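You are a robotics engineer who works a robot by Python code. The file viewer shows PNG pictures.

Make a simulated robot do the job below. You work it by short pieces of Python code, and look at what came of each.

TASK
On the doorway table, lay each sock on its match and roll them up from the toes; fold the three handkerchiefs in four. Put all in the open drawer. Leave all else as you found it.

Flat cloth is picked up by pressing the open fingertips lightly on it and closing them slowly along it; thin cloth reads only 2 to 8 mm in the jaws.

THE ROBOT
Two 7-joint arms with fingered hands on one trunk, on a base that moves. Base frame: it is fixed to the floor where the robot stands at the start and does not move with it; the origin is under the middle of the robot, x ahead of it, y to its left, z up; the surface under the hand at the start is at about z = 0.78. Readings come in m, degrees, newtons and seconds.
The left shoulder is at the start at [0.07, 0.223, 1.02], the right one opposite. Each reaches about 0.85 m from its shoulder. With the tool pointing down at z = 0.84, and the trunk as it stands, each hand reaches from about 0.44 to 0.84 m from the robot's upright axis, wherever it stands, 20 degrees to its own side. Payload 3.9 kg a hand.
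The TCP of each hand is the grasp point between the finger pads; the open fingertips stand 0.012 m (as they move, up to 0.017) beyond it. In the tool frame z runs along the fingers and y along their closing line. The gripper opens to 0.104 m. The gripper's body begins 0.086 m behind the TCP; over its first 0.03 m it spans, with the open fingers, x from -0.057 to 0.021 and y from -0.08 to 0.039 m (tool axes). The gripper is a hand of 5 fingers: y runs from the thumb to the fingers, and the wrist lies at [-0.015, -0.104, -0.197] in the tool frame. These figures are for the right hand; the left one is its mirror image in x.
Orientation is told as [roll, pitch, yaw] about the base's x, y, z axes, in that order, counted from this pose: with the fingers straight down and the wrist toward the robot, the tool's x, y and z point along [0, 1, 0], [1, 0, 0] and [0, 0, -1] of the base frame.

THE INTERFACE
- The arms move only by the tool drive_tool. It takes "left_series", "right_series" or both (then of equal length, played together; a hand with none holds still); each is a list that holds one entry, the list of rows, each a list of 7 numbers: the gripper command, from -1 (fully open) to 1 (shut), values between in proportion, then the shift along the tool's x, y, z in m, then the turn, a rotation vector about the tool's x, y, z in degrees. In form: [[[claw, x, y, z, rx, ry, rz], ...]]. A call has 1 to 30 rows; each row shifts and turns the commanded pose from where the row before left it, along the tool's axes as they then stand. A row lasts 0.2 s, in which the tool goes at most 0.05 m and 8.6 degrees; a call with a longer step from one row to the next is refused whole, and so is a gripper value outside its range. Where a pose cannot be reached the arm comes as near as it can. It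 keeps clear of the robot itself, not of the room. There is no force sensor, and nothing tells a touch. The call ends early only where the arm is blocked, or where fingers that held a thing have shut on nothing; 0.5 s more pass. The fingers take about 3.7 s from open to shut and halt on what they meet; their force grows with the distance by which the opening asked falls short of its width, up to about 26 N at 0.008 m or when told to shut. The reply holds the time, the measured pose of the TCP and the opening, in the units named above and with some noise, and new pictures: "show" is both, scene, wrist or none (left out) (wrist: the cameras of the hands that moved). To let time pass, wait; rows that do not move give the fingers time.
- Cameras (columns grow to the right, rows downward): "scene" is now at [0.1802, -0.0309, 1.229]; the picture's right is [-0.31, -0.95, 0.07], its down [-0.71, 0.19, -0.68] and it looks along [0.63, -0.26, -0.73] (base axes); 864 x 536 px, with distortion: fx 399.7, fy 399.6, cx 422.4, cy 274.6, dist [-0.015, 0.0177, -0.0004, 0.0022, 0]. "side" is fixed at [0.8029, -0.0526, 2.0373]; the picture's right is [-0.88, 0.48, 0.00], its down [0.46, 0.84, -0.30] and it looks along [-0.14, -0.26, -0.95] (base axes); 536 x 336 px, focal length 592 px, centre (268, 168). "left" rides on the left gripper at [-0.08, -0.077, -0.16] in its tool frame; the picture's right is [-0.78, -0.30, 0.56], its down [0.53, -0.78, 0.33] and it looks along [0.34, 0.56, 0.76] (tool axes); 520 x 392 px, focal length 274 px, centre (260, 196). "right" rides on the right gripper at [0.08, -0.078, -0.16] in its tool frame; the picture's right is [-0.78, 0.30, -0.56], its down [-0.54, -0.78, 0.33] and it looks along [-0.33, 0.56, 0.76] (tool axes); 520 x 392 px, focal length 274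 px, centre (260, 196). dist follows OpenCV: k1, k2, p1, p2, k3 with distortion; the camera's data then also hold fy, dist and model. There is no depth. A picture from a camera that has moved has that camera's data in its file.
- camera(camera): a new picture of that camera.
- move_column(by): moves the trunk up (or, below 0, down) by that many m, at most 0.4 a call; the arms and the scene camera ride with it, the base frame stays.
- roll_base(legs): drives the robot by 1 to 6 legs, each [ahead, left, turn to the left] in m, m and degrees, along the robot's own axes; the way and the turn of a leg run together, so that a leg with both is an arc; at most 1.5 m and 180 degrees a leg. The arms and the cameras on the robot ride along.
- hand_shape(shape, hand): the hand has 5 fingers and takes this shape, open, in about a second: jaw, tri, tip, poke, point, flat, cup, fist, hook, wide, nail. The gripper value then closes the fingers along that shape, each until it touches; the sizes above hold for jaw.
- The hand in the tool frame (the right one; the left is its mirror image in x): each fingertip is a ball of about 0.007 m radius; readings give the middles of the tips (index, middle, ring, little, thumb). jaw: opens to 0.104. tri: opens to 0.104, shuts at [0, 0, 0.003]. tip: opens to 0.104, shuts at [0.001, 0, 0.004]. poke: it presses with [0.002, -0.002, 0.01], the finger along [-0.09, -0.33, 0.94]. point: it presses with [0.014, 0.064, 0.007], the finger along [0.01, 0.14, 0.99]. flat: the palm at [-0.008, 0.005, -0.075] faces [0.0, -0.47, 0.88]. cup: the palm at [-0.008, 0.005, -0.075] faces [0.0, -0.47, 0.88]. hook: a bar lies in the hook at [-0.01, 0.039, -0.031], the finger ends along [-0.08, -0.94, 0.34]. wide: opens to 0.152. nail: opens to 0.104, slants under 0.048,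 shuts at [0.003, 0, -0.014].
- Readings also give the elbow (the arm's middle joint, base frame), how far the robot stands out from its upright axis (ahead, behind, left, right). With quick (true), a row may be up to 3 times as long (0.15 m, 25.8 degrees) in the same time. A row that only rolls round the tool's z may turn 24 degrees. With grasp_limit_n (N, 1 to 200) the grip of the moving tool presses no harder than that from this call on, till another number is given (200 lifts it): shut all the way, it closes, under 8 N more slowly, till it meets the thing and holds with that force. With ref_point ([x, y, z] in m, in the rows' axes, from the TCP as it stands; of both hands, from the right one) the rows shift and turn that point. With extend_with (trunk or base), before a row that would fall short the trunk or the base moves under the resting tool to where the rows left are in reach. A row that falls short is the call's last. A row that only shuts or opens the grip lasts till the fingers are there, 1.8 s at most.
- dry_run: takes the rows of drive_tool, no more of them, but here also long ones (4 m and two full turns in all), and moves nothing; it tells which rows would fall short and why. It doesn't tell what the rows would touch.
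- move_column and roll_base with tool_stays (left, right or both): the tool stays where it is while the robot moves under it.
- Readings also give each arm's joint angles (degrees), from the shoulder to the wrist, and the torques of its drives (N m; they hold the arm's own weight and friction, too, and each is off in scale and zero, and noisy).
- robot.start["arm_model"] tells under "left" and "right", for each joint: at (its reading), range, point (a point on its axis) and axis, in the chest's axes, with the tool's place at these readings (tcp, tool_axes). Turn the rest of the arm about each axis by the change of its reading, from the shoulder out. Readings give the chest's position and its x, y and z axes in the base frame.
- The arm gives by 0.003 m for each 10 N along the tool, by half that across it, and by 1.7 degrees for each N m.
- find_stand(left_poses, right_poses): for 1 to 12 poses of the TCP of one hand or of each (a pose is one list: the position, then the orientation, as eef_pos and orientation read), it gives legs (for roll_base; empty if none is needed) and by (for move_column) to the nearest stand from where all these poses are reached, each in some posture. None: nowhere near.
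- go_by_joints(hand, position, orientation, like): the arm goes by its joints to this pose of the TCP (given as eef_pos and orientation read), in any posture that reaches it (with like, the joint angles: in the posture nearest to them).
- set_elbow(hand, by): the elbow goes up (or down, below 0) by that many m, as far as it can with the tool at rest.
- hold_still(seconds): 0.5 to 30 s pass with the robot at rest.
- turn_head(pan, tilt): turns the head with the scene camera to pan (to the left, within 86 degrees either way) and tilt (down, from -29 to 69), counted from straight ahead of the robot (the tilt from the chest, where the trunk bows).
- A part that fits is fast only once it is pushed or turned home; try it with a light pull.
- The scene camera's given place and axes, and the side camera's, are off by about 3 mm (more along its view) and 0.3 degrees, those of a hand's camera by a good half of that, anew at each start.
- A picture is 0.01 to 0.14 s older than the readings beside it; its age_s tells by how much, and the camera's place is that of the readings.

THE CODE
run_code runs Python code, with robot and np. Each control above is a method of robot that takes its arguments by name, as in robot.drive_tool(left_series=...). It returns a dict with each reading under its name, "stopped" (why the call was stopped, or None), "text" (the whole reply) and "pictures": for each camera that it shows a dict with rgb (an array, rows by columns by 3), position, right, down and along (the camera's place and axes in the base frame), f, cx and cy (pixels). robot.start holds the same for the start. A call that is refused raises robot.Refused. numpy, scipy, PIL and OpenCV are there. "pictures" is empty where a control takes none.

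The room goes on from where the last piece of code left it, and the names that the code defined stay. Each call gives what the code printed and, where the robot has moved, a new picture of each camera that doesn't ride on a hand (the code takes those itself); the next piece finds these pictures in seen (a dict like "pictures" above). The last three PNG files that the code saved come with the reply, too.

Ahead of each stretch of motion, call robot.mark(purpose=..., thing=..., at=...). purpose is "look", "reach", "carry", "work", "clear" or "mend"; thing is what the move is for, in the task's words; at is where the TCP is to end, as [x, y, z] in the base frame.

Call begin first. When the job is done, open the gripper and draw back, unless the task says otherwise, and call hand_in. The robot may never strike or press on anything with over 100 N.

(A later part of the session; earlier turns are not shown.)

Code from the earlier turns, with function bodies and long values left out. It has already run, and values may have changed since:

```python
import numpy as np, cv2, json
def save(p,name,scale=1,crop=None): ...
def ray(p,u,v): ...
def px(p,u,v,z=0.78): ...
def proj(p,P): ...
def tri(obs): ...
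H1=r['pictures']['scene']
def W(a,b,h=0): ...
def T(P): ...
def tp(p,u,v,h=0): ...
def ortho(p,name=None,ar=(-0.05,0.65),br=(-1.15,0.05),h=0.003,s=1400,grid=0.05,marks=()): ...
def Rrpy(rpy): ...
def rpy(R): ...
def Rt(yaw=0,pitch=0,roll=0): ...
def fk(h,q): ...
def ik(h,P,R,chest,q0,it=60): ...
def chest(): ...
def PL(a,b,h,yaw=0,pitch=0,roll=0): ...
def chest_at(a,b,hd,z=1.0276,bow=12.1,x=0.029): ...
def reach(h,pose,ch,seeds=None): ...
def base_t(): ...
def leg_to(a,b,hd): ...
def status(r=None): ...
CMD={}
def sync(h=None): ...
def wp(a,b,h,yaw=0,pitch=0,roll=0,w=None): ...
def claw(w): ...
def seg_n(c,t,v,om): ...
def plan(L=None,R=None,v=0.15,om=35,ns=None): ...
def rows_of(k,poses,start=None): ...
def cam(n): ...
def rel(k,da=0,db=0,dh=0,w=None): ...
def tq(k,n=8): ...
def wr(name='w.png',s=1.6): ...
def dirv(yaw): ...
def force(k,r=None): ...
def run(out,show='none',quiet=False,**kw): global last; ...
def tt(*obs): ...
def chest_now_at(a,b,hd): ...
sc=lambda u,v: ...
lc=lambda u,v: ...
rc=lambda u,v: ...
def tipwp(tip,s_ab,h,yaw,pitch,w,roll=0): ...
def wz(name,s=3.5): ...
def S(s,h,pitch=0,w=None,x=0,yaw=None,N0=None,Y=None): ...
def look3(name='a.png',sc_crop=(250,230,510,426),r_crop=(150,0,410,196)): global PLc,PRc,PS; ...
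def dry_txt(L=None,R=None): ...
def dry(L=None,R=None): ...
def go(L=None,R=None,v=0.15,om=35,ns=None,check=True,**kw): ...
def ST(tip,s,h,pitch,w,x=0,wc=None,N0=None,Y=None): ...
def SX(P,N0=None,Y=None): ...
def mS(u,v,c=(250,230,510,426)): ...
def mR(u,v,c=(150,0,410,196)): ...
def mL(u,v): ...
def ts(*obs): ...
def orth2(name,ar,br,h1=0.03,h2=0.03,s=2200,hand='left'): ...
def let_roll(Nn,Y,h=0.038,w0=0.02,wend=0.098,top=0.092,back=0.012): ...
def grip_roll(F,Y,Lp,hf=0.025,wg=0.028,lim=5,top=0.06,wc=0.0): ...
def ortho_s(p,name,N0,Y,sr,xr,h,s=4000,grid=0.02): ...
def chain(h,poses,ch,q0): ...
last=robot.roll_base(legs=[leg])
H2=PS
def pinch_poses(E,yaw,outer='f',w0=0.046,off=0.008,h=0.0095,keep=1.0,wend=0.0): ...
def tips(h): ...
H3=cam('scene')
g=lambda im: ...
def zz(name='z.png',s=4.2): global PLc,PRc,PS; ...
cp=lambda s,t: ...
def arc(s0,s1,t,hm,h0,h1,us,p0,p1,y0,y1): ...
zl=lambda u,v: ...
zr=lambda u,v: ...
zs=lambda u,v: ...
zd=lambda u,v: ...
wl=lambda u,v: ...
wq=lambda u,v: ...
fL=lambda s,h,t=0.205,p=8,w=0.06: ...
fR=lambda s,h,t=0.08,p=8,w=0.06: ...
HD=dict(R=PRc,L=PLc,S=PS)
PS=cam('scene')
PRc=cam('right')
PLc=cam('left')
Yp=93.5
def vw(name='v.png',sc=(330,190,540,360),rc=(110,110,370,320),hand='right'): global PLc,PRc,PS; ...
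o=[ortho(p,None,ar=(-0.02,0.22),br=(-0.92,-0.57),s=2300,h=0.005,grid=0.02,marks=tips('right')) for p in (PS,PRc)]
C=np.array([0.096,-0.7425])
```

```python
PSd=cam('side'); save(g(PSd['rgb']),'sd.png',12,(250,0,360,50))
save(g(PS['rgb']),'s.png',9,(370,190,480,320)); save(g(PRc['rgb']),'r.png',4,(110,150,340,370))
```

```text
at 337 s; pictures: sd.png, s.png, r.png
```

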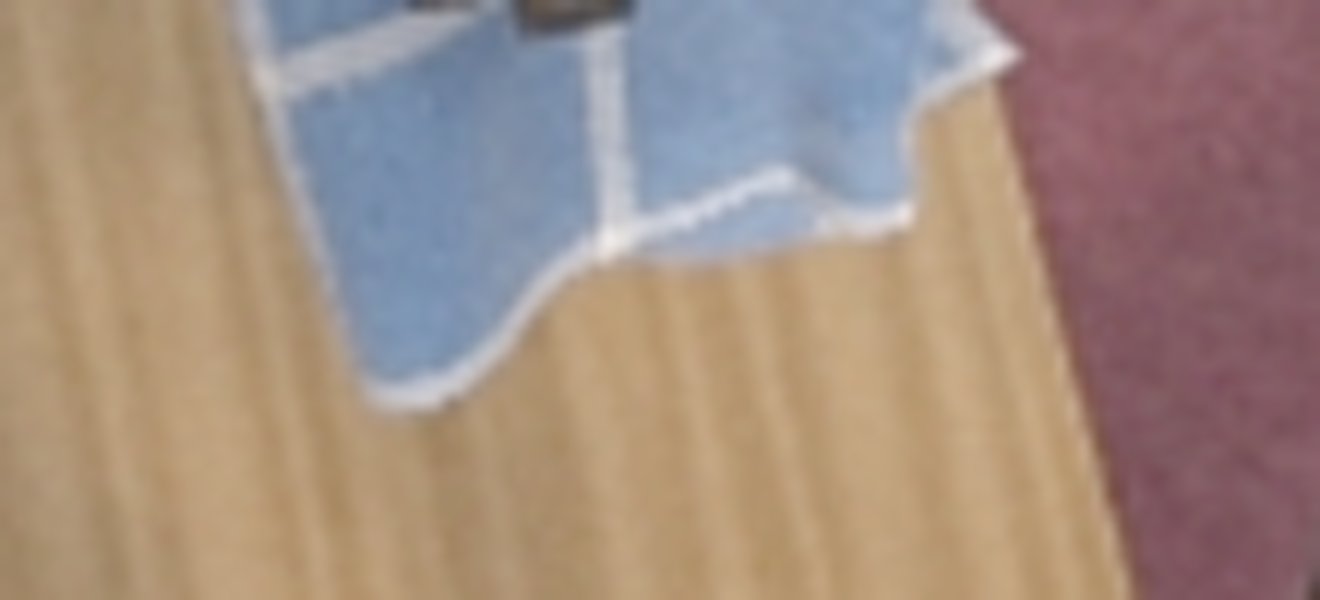

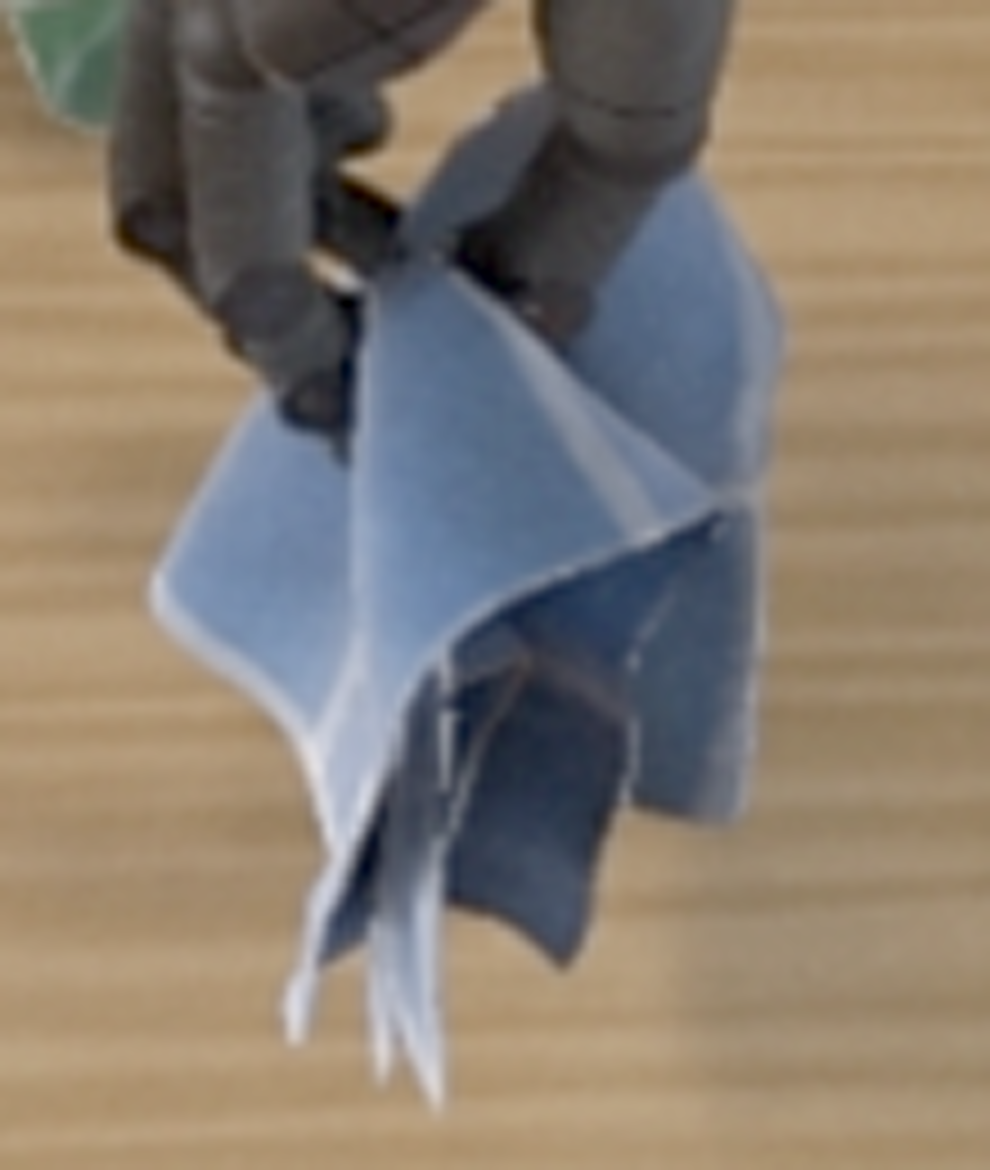

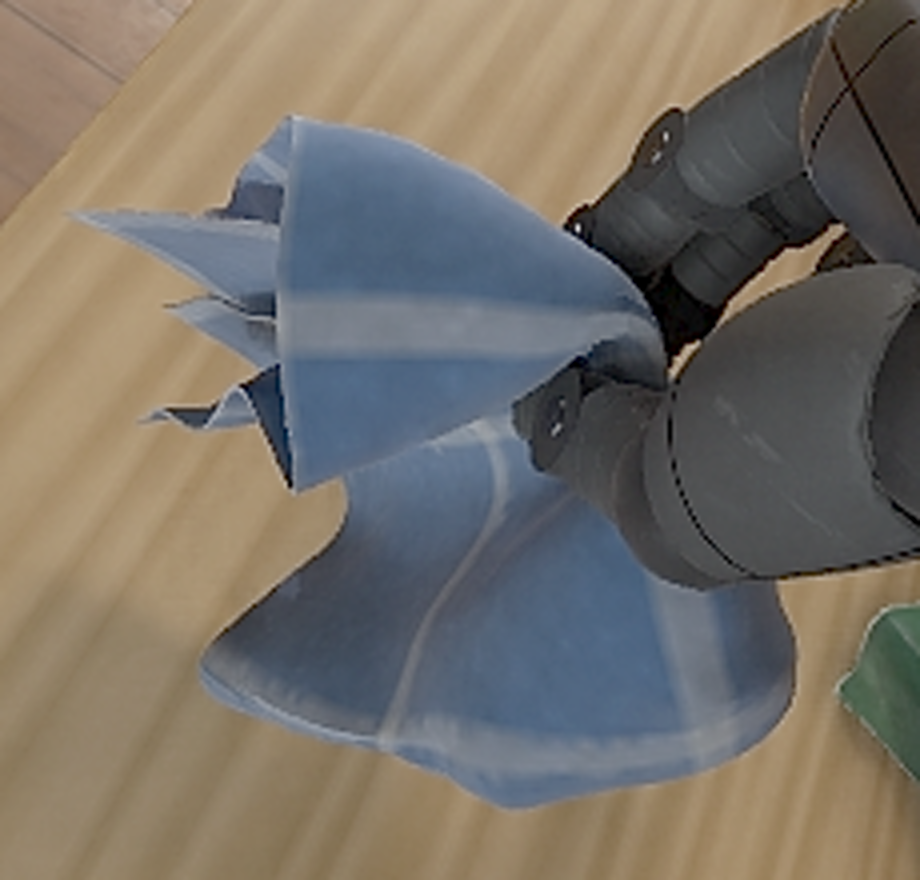

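```python
robot.mark(purpose="work",thing="blue handkerchief",at=list(map(float,W(0.095,-0.872,0.024))))
Rw=[wp(0.10,-0.74,0.14,92,-25,0,0.0),wp(0.098,-0.765,0.105,90,-45,0,0.0)]
print(dry_txt(R=Rw+[wp(0.096,-0.83,0.055,90,-50,0,0.0),wp(0.095,-0.872,0.024,90,-52,0,0.0)]))
try: go(R=Rw,v=0.08,om=30)
except RuntimeError as e: print(e)
vw(sc=(330,160,560,370),rc=(60,60,400,392)); status()
```

```text
every row is in reach
right fingertips at the last pose, as now bent (base frame): [[0.331, -0.799, 0.811], [0.348, -0.805, 0.81], [0.363, -0.817, 0.808], [0.373, -0.829, 0.817], [0.333, -0.812, 0.801]]
t 339.6 right abh [ 0.0975 -0.7657  0.1047] err mm [-0.5 -0.7 -0.3] deg 0.3 w 0.0044 tq [14.09, 2.75, 6.63, 3.26, 1.15, 0.17, 0.1]
t 339.6 stopped None
left abh [ 0.1207 -0.4994  0.1195] rpy [ -0.1  -0.2 -20. ] w 0.0588 q [93.6, 56.1, -95.2, 111.0, 62.7, -55.4, 43.8] tq [14.38, -0.27, 8.62, 1.37, -0.51, 0.64, -0.02]
right abh [ 0.0975 -0.7657  0.1047] rpy [ -0.1 -45.   89.8] w 0.0044 q [52.2, 39.7, -54.3, 80.1, 139.3, -59.7, -85.7] tq [14.09, 2.75, 6.63, 3.26, 1.15, 0.17, 0.1]
at 340 s; pictures: scene, side, v.png
```

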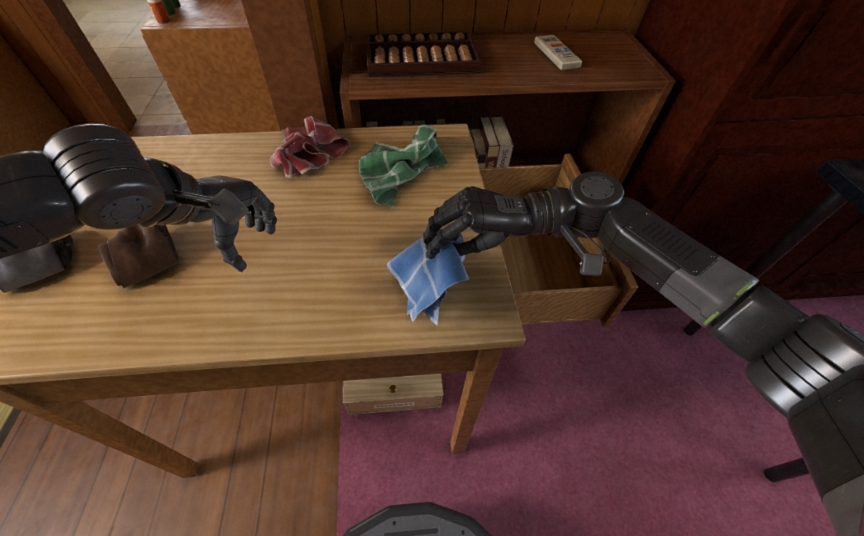

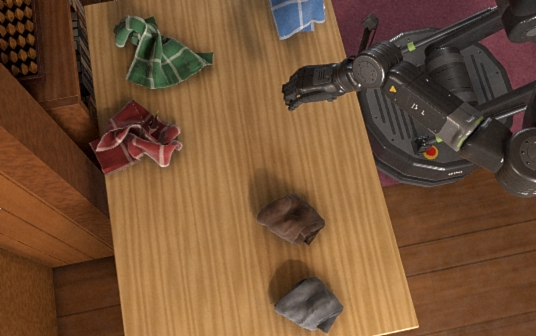

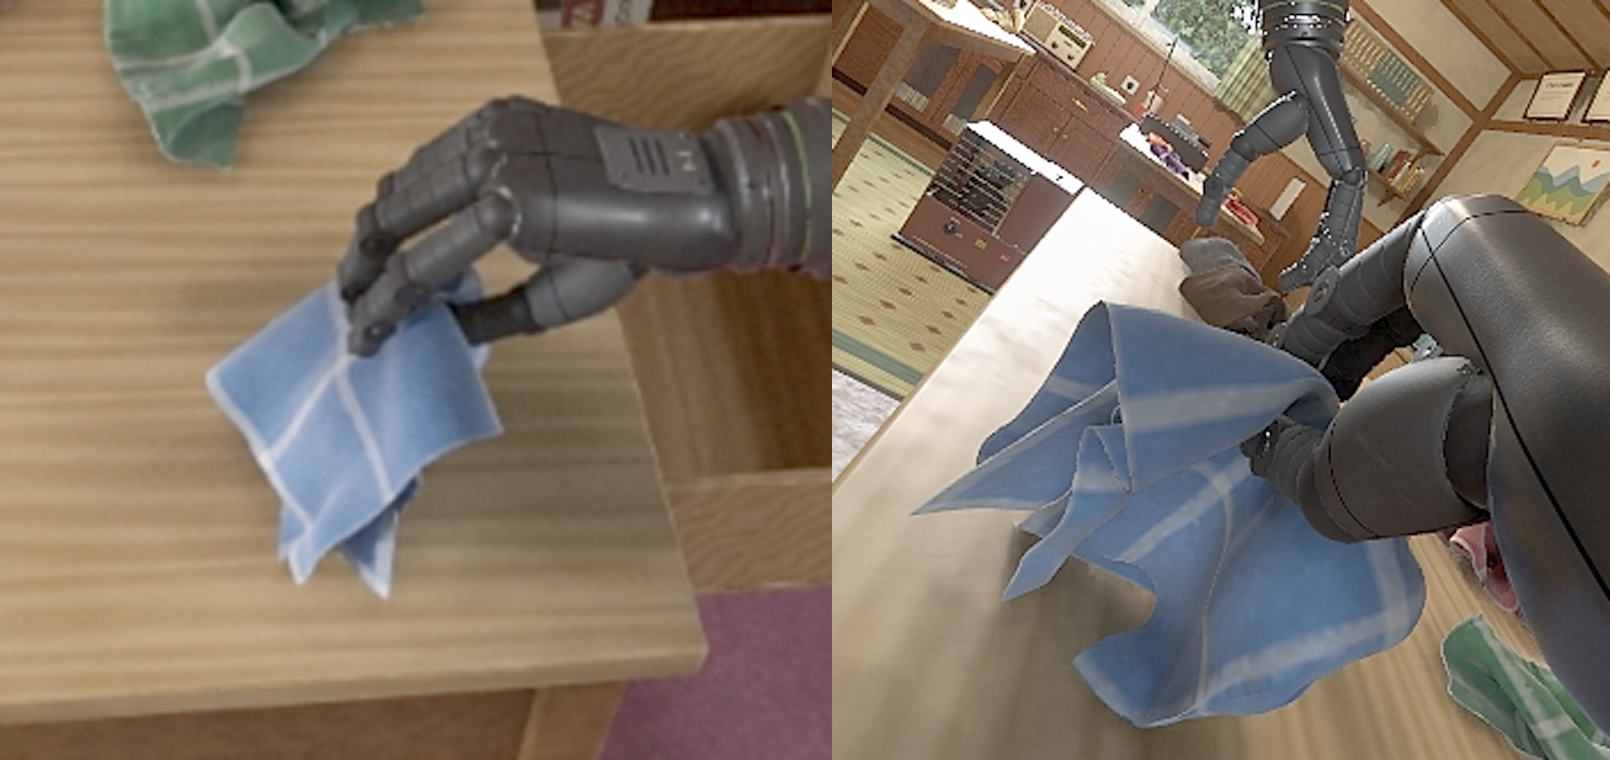

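```python
try: go(R=[wp(0.097,-0.80,0.088,90,-50,0,0.0),wp(0.096,-0.835,0.06,90,-52,0,0.0)],v=0.07,om=30)
except RuntimeError as e: print(e)
vw(sc=(350,190,560,370),rc=(60,60,400,392)); status()
```

```text
t 341.5 right abh [ 0.0958 -0.8361  0.0601] err mm [-0.2 -1.1  0.1] deg 0.1 w 0.0044 tq [13.17, 4.26, 5.47, 3.6, 1.23, -0.11, 0.1]
t 341.5 stopped None
left abh [ 0.1206 -0.4997  0.1196] rpy [ -0.1  -0.2 -20. ] w 0.0588 q [93.5, 56.0, -95.2, 110.9, 62.6, -55.4, 43.8] tq [14.65, -0.02, 8.52, 1.43, -0.53, 0.66, -0.01]
right abh [ 0.0958 -0.8361  0.0601] rpy [  0.1 -51.9  90. ] w 0.0044 q [42.7, 37.6, -41.8, 65.8, 141.5, -76.5, -97.0] tq [13.17, 4.26, 5.47, 3.6, 1.23, -0.11, 0.1]
at 341 s; pictures: scene, side, v.png
```

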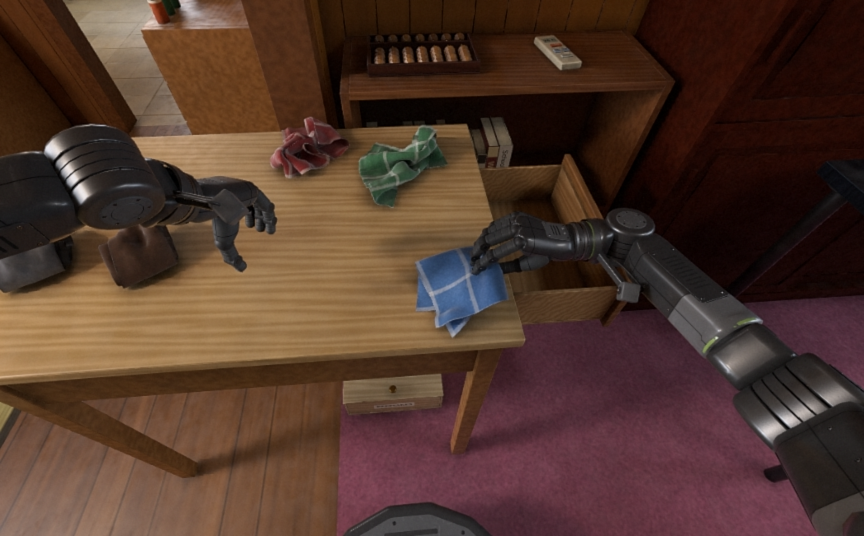

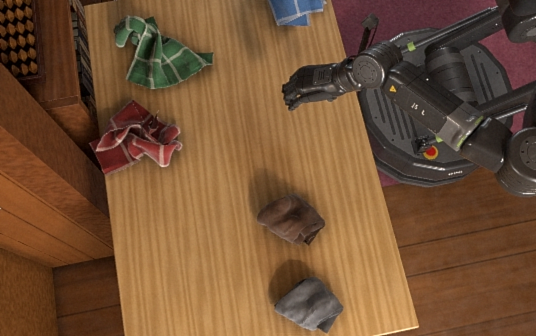

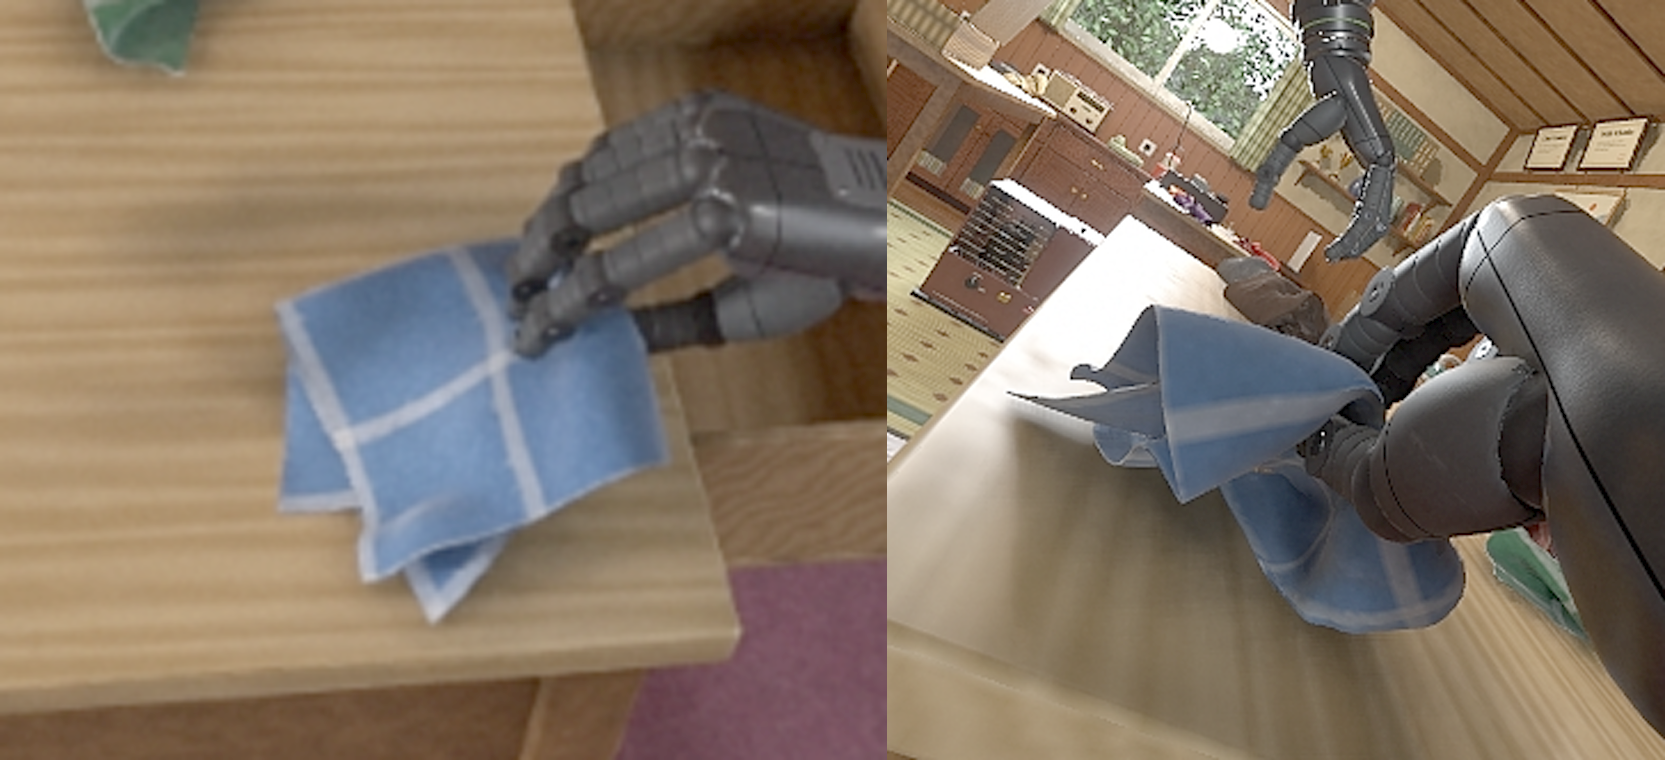

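```python
try: go(R=[wp(0.095,-0.858,0.038,90,-52,0,0.0),wp(0.095,-0.868,0.025,90,-52,0,0.0)],v=0.06,om=30)
except RuntimeError as e: print(e)
vw(sc=(370,210,560,370),rc=(60,60,400,392)); status()
```

```text
t 342.9 right abh [ 0.0948 -0.8687  0.0252] err mm [-0.2 -0.7  0.2] deg 0.2 w 0.0044 tq [12.42, 5.21, 5.21, 3.85, 1.17, -0.13, 0.17]
t 342.9 stopped None
left abh [ 0.1206 -0.4996  0.1196] rpy [ -0.1  -0.2 -20. ] w 0.0588 q [93.5, 56.0, -95.2, 110.9, 62.6, -55.3, 43.8] tq [14.39, 0.0, 8.54, 1.46, -0.52, 0.65, -0.01]
right abh [ 0.0948 -0.8687  0.0252] rpy [  0.  -51.8  90. ] w 0.0044 q [42.2, 36.3, -40.9, 55.9, 141.1, -83.7, -103.0] tq [12.42, 5.21, 5.21, 3.85, 1.17, -0.13, 0.17]
at 343 s; pictures: scene, side, v.png
```

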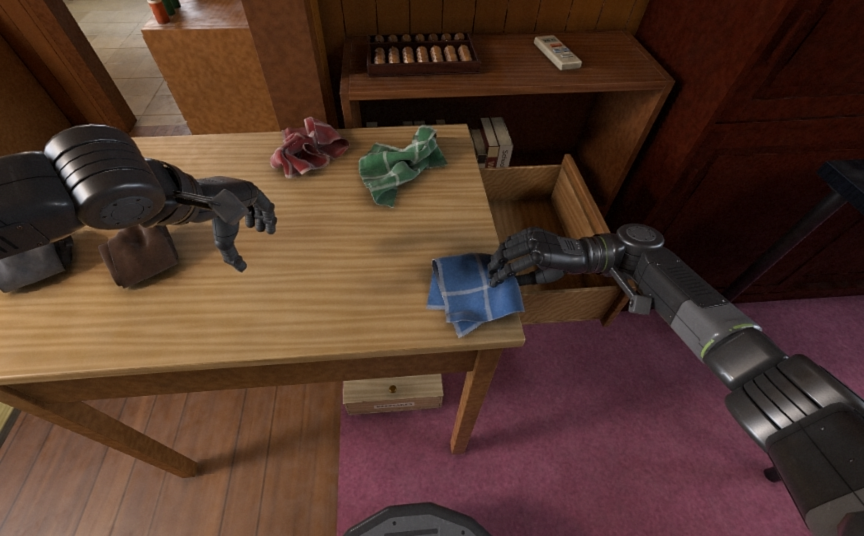

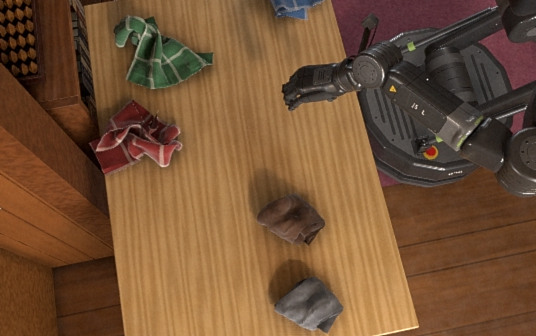

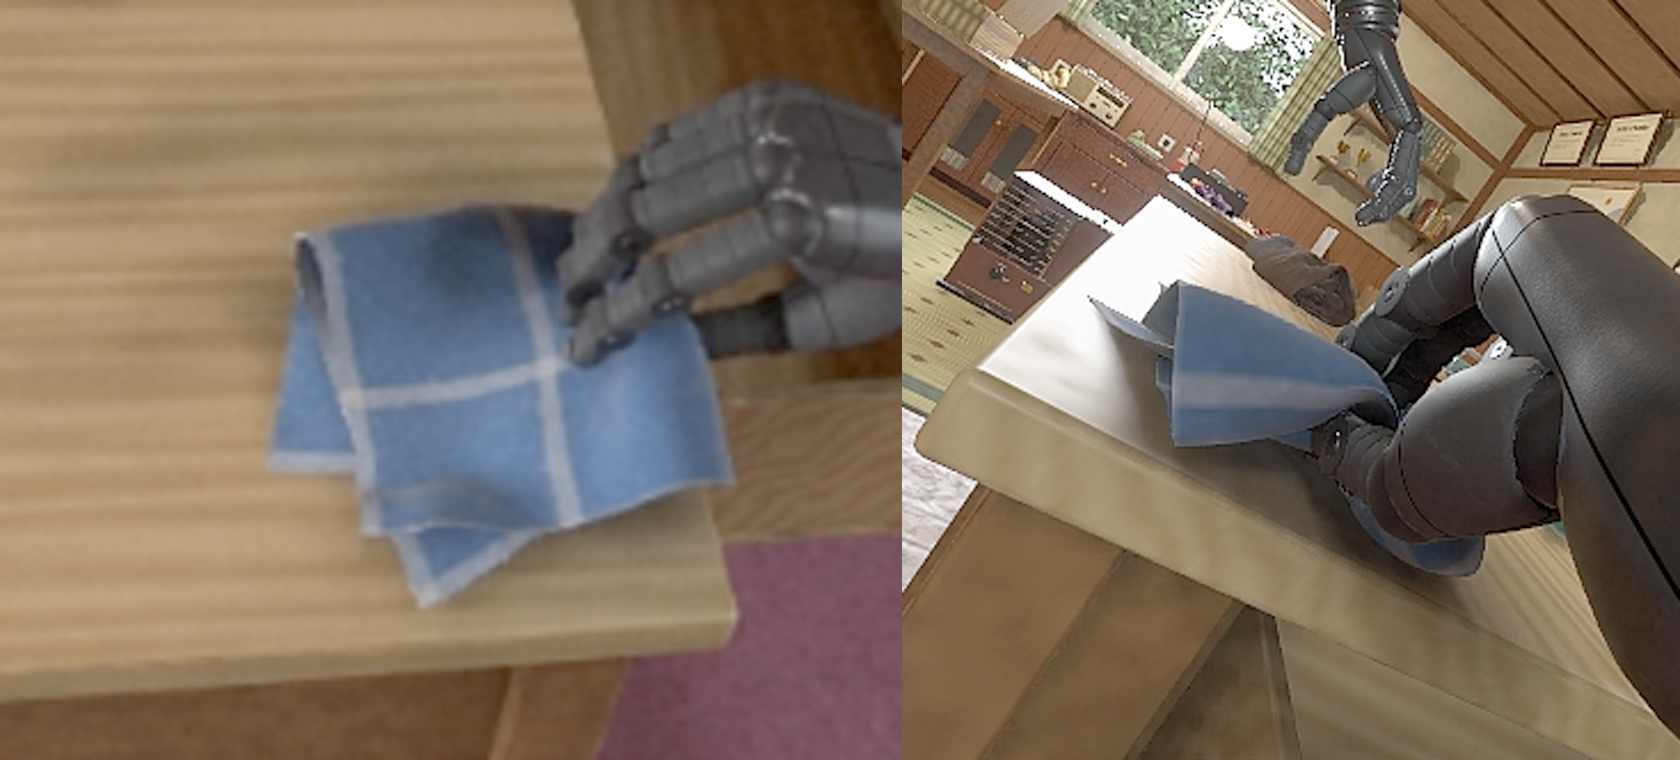

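```python
Rw=[wp(0.095,-0.870,0.029,90,-52,0,0.022),wp(0.095,-0.895,0.032,90,-50,0,0.045),wp(0.095,-0.95,0.045,90,-45,0,0.055),wp(0.10,-0.98,0.09,80,-25,0,0.055)]
robot.mark(purpose="clear",thing="blue handkerchief",at=list(map(float,Rw[-1][0])))
go(R=Rw,v=[0.05,0.05,0.08,0.1])
vw(sc=(390,220,550,360),rc=(60,60,400,392)); status()
o=[ortho(p,None,ar=(-0.02,0.22),br=(-0.94,-0.70),s=3000,h=0.01,grid=0.02) for p in (PS,PRc)]
save(g(np.hstack(o[:2])),'o.png')
```

```text
t 346.9 right abh [ 0.0996 -0.9811  0.0896] err mm [-0.4 -1.1 -0.4] deg 0.2 w 0.054 tq [11.74, 7.65, 7.03, 2.44, 1.11, 0.25, 0.08]
t 346.9 stopped None
left abh [ 0.121  -0.5001  0.1195] rpy [ -0.1  -0.1 -20. ] w 0.0588 q [93.5, 56.0, -95.2, 110.8, 62.7, -55.3, 43.8] tq [14.29, -0.03, 8.54, 1.58, -0.55, 0.62, 0.01]
right abh [ 0.0996 -0.9811  0.0896] rpy [  0.1 -25.2  79.9] w 0.054 q [49.4, 57.7, -43.7, 76.6, 127.7, -73.1, -80.1] tq [11.74, 7.65, 7.03, 2.44, 1.11, 0.25, 0.08]
at 347 s; pictures: scene, side, v.png, o.png
```

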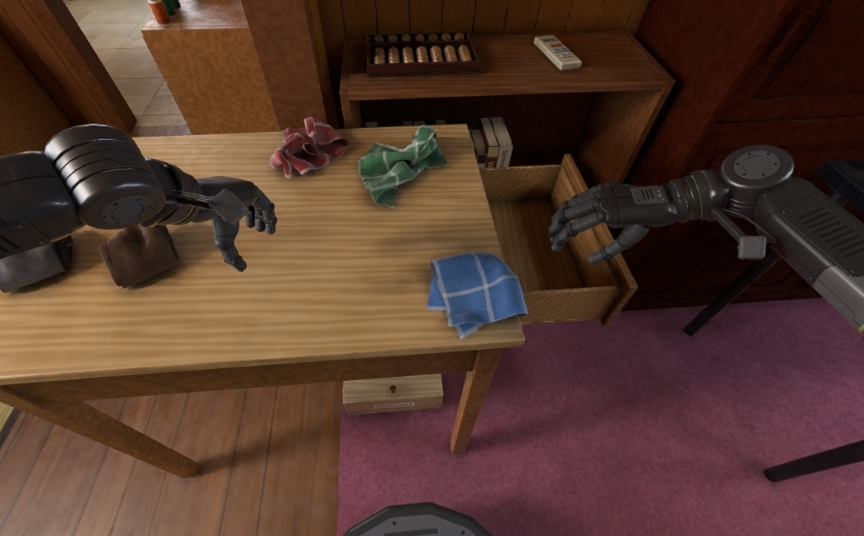

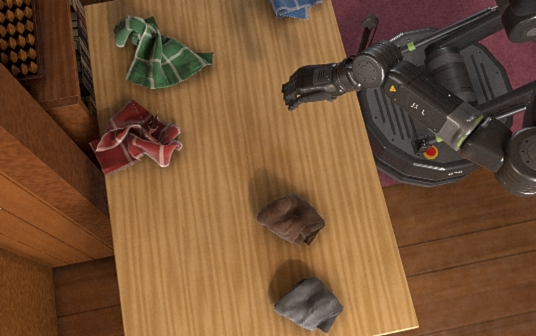

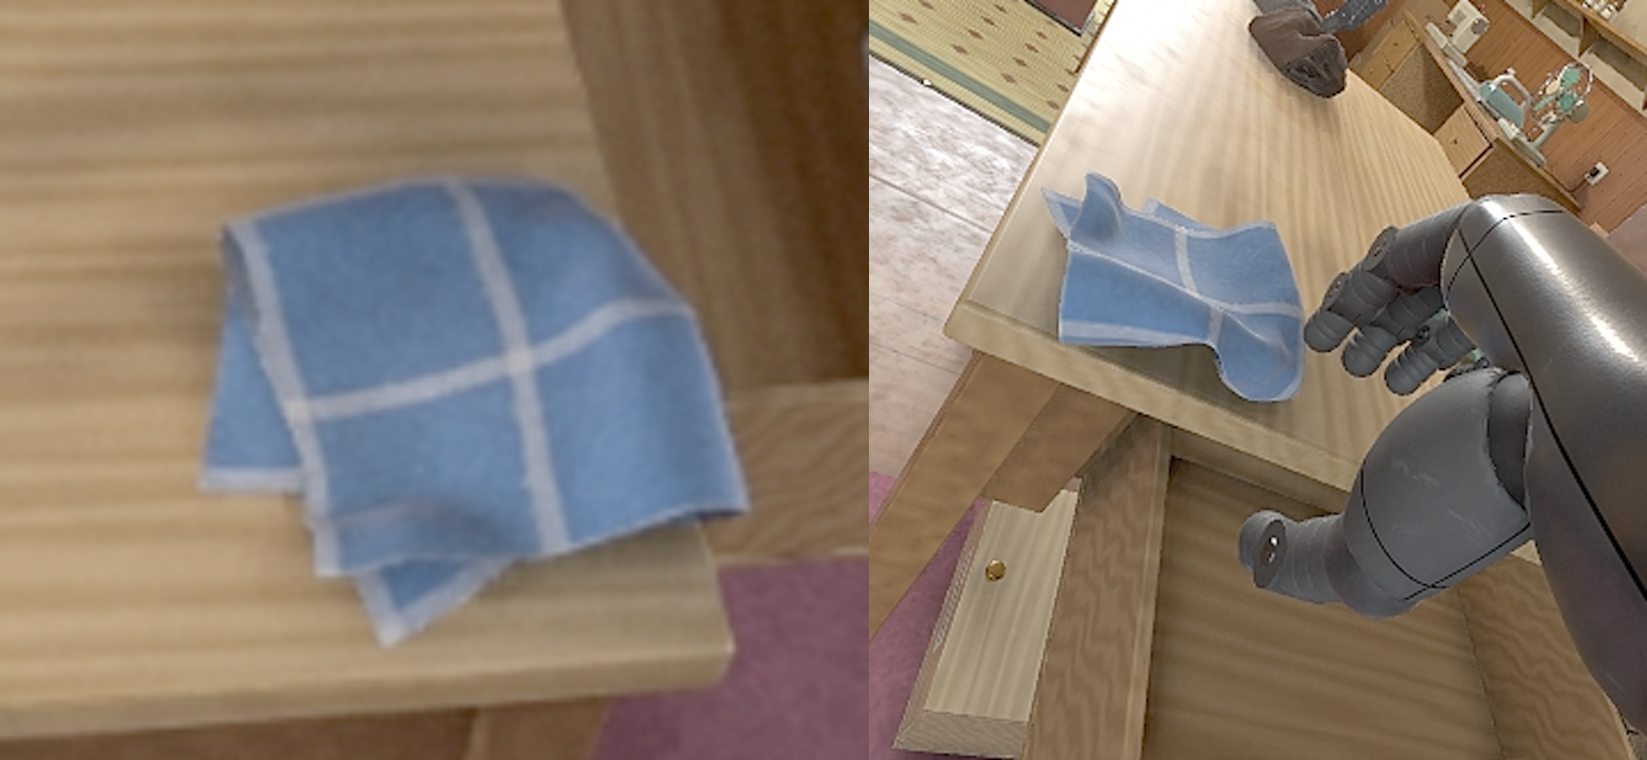

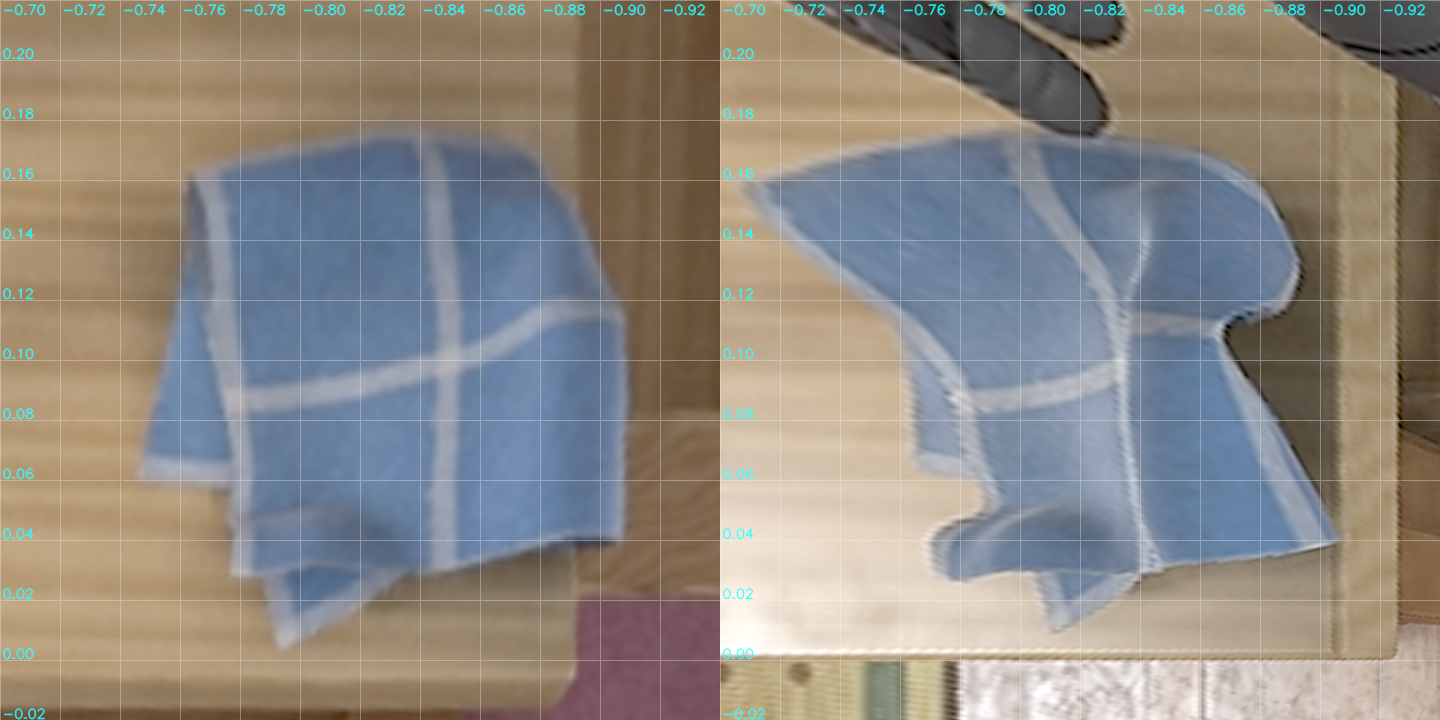

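```python
HD2=dict(R=PRc,S=PS)
vs=lambda u,v:(PS,390+u/5.4286,220+v/5.4286); vr=lambda u,v:(PRc,60+(u-869)/2.289,60+v/2.289)
for n,a_,b_ in [('top far-left',(228,228),(1272,224)),('top near-left',(318,575),(1090,175)),('2nd corner',(388,645),(1043,190)),('3rd corner',(203,490),(1150,201)),('cross',(518,360),(1200,298)),('crease near',(748,512),(1060,343)),('crease peak',(690,312),(1213,345)),('left mid',(298,410),(1182,230)),('far mid',(450,182),(1298,310))]:
    print(n,end=' '); tt(vs(*a_),vr(*b_))
save(g(H3['rgb']),'s.png',6,(470,140,660,340)); save(g(PRc['rgb']),'r.png',3); save(g(HD['R']['rgb']),'r2.png',3)
```

```text
top far-left [ 0.1368 -0.7624  0.0357] [1.1 1.1]
top near-left [ 0.0284 -0.7779  0.01  ] [0.5 0.5]
2nd corner [ 0.0107 -0.7965 -0.0014] [1. 1.]
3rd corner [ 0.0686 -0.7485 -0.0028] [0.8 0.8]
cross [ 0.0958 -0.8478  0.018 ] [2. 2.]
crease near [ 0.0396 -0.9073  0.0098] [0.9 0.9]
crease peak [ 0.0957 -0.8982  0.0352] [1. 1.]
left mid [ 0.0874 -0.7794  0.0087] [0.5 0.5]
far mid [ 0.1524 -0.8347  0.0334] [0.6 0.6]
at 347 s; pictures: s.png, r.png, r2.png
```

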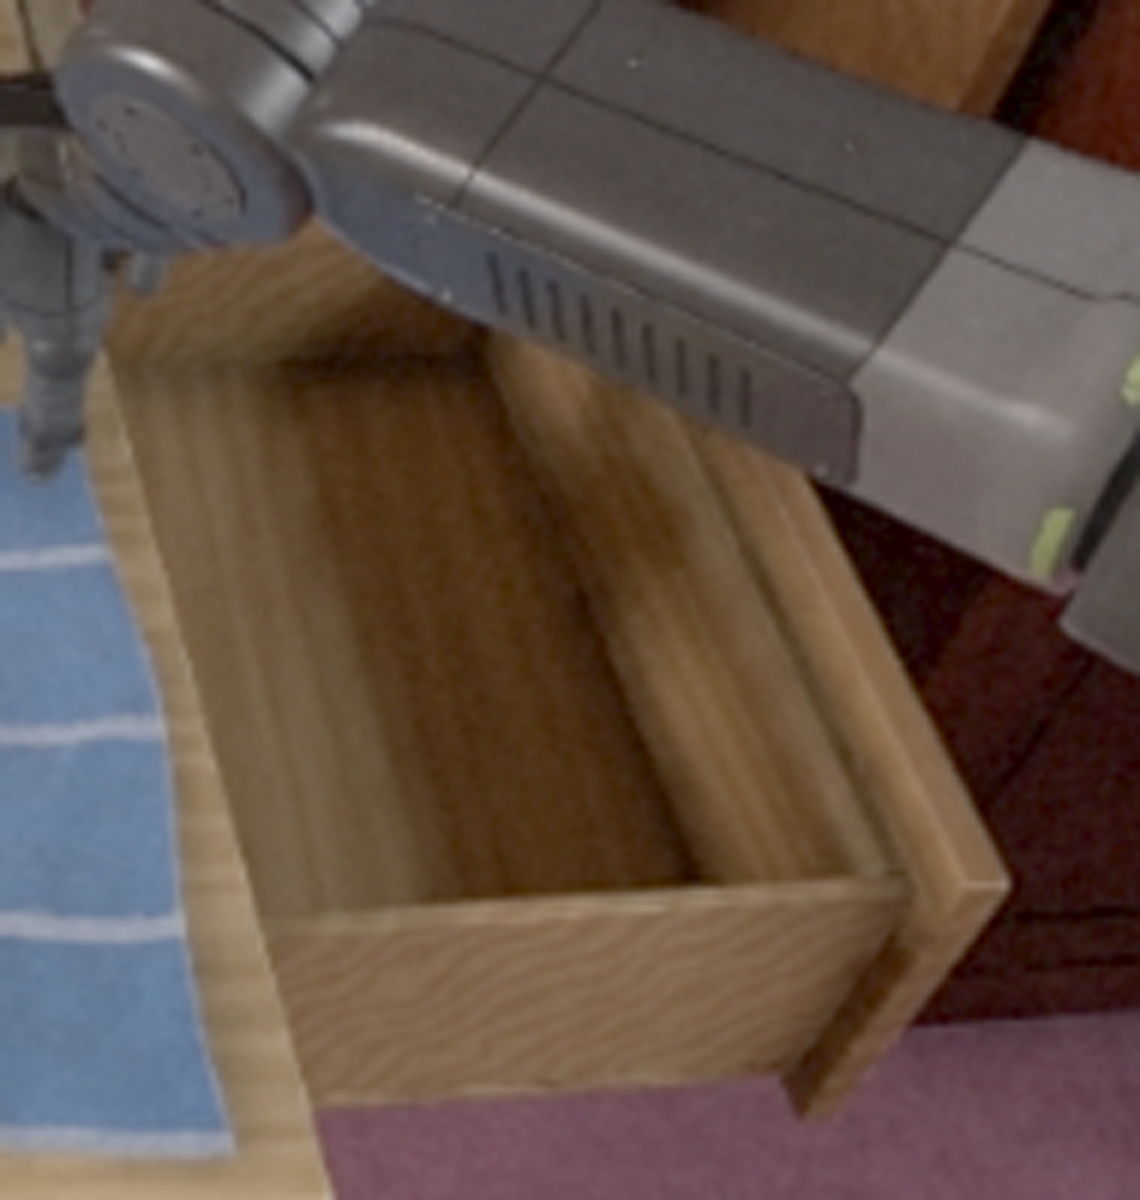

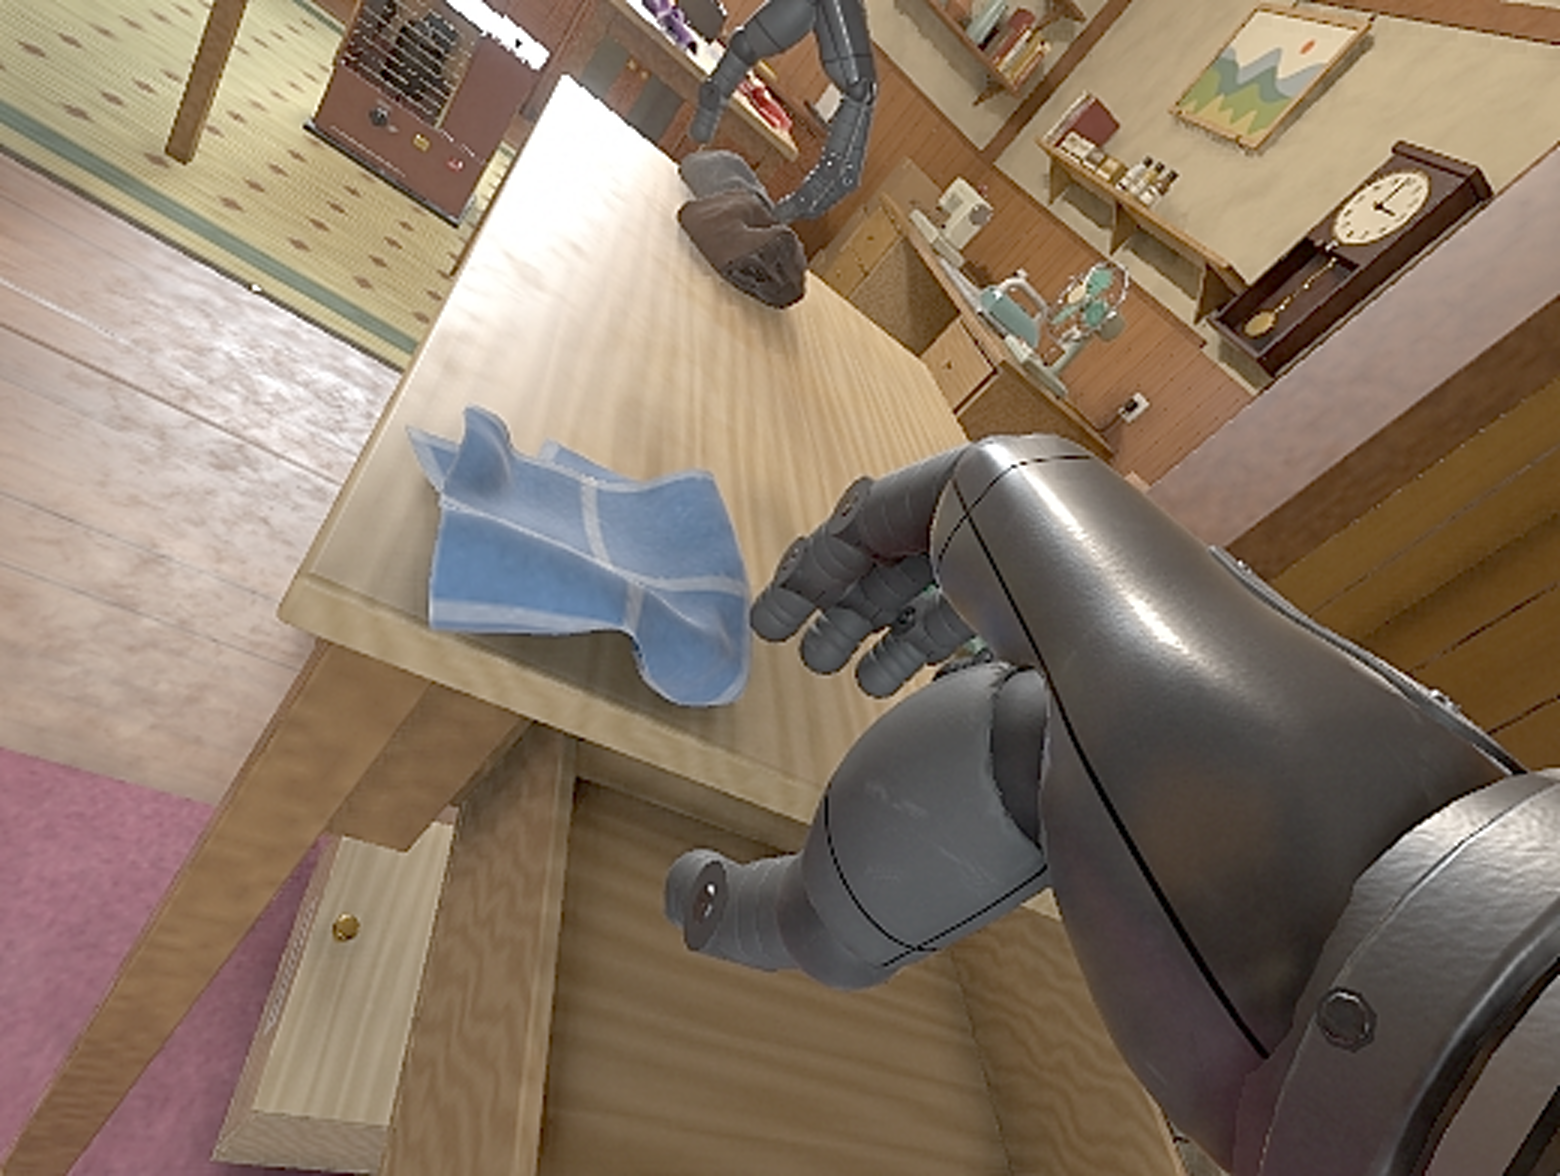

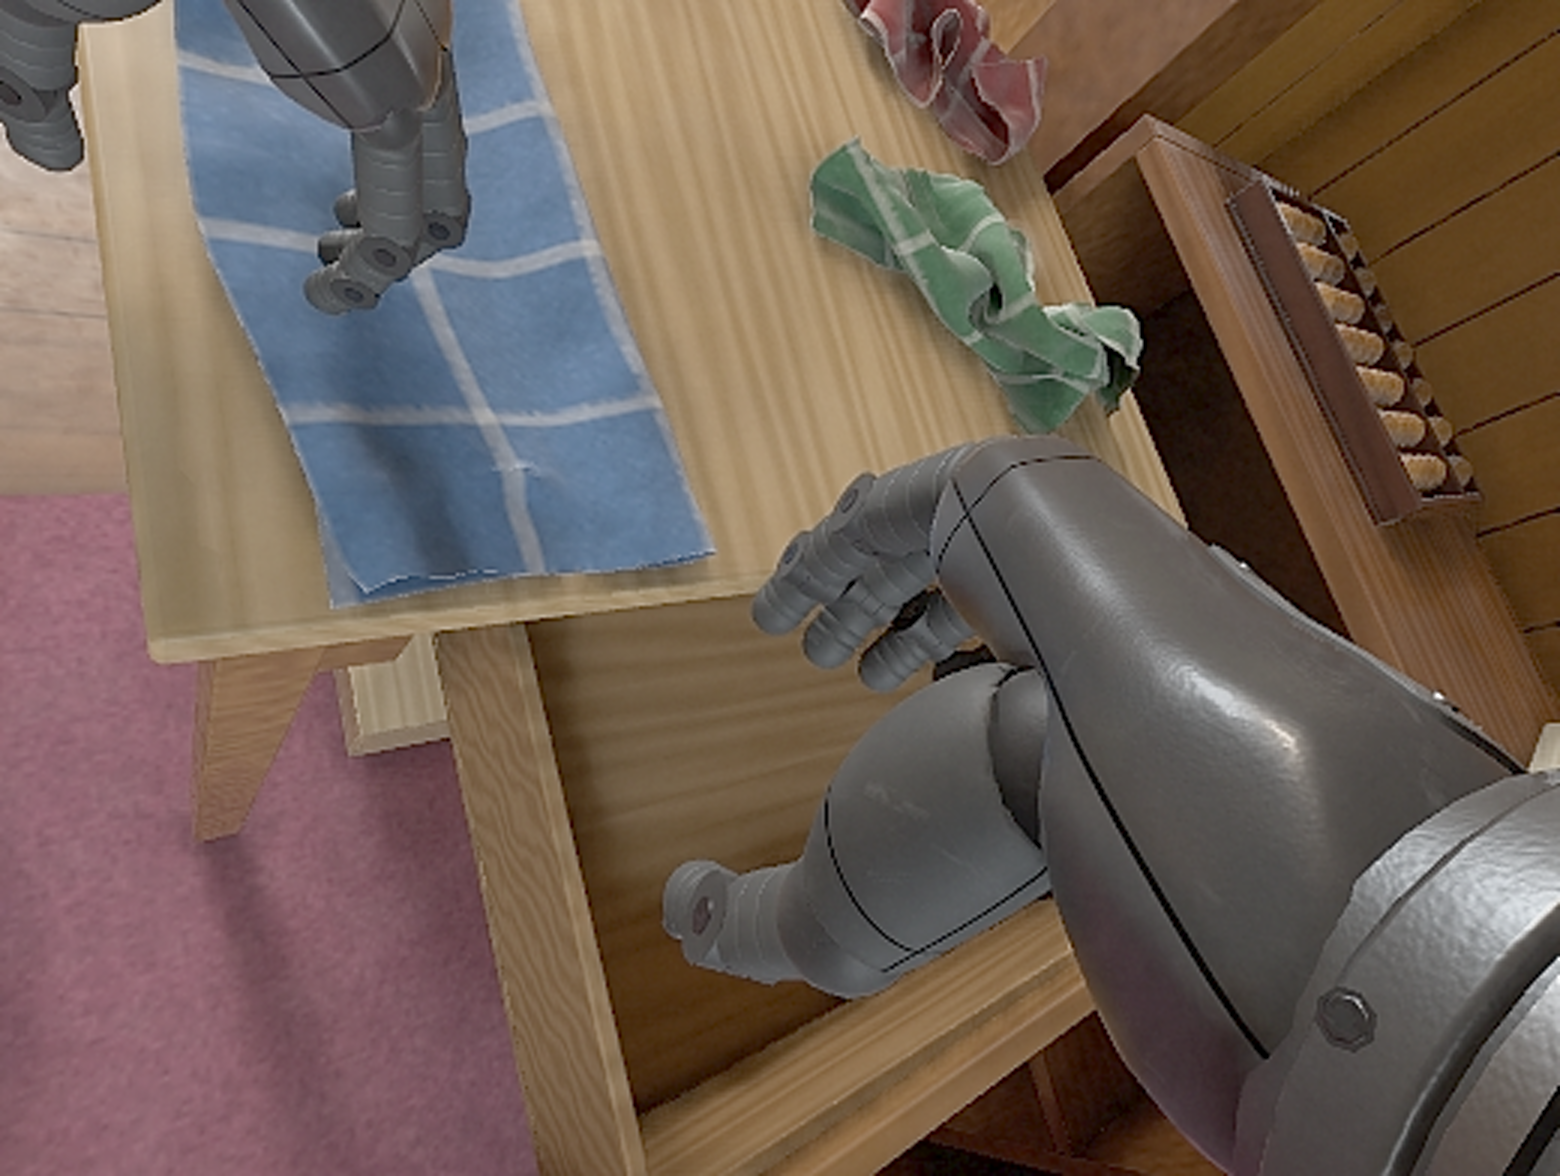

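```python
def line_ah(*obs):
    A=[];bb=[]
    for p,u,v in obs:
        o,d=ray(p,u,v); o2=T(o); d2=T(o+d)-o2
        n=np.array([d2[2],-d2[0]]); n/=np.linalg.norm(n); A.append(n); bb.append(n@o2[[0,2]])
    x=np.linalg.lstsq(np.array(A),np.array(bb),rcond=None)[0]; print(np.round(x,4),np.round((np.array(A)@x-bb)*1000,1)); return x
h3=lambda u,v:(H3,470+u/6,140+v/6); r1=lambda u,v:(HD2['R'],u/3,v/3); r2=lambda u,v:(HD['R'],u/3,v/3)
print('near top inner'); nt=line_ah(h3(270,917),h3(860,877),r2(527,630),r2(638,1110),r1(577,760),r1(545,1170))
print('near bottom'); line_ah(h3(320,1107),h3(780,1076),r2(437,637),r2(533,1170),r1(385,1170))
print('far floor'); ff=line_ah(h3(115,361),h3(480,355),r1(952,958),r1(1008,1170))
print('far top'); line_ah((H2,830/1.7,287/1.7),(H2,945/1.7,281/1.7),(H1,757/1.6,252/1.6),(H1,785/1.6,240/1.6),r1(1080,985),r1(1170,1150))
print('front floor',tp(H3,470+490/6,140+360/6,ff[1]),tp(H3,470+700/6,140+878/6,ff[1]))
print('front top inner',tp(H3,470+860/6,140+877/6,nt[1]),tp(HD['R'],640/3,1115/3,nt[1]))
tt(h3(1005,884),(H1,957/1.6,340/1.6)); tt(h3(965,884),(H1,948/1.6,343/1.6))
```

```text
near top inner
[ 0.1284 -0.0576] [-0.4 -0.8 -1.3 -0.1  0.   2.5]
near bottom
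[ 0.1192 -0.1647] [ 0.3 -0.9  1.4 -2.8  2. ]
far floor
[ 0.4887 -0.1574] [ 3.1 -3.   0.2 -0.4]
far top
[ 0.5138 -0.0718] [ 0.3  0.3 -5.8  7.7 -8.4  5.8]
front floor [ 0.4808 -1.1193 -0.1574] [ 0.1991 -1.1166 -0.1574]
front top inner [ 0.1275 -1.1098 -0.0576] [ 0.1287 -1.083  -0.0576]
[ 0.1047 -1.1356 -0.0315] [0.8 0.8]
[ 0.1131 -1.131  -0.042 ] [1.2 1.2]
at 347 s; pictures: none, as the robot has not moved
```

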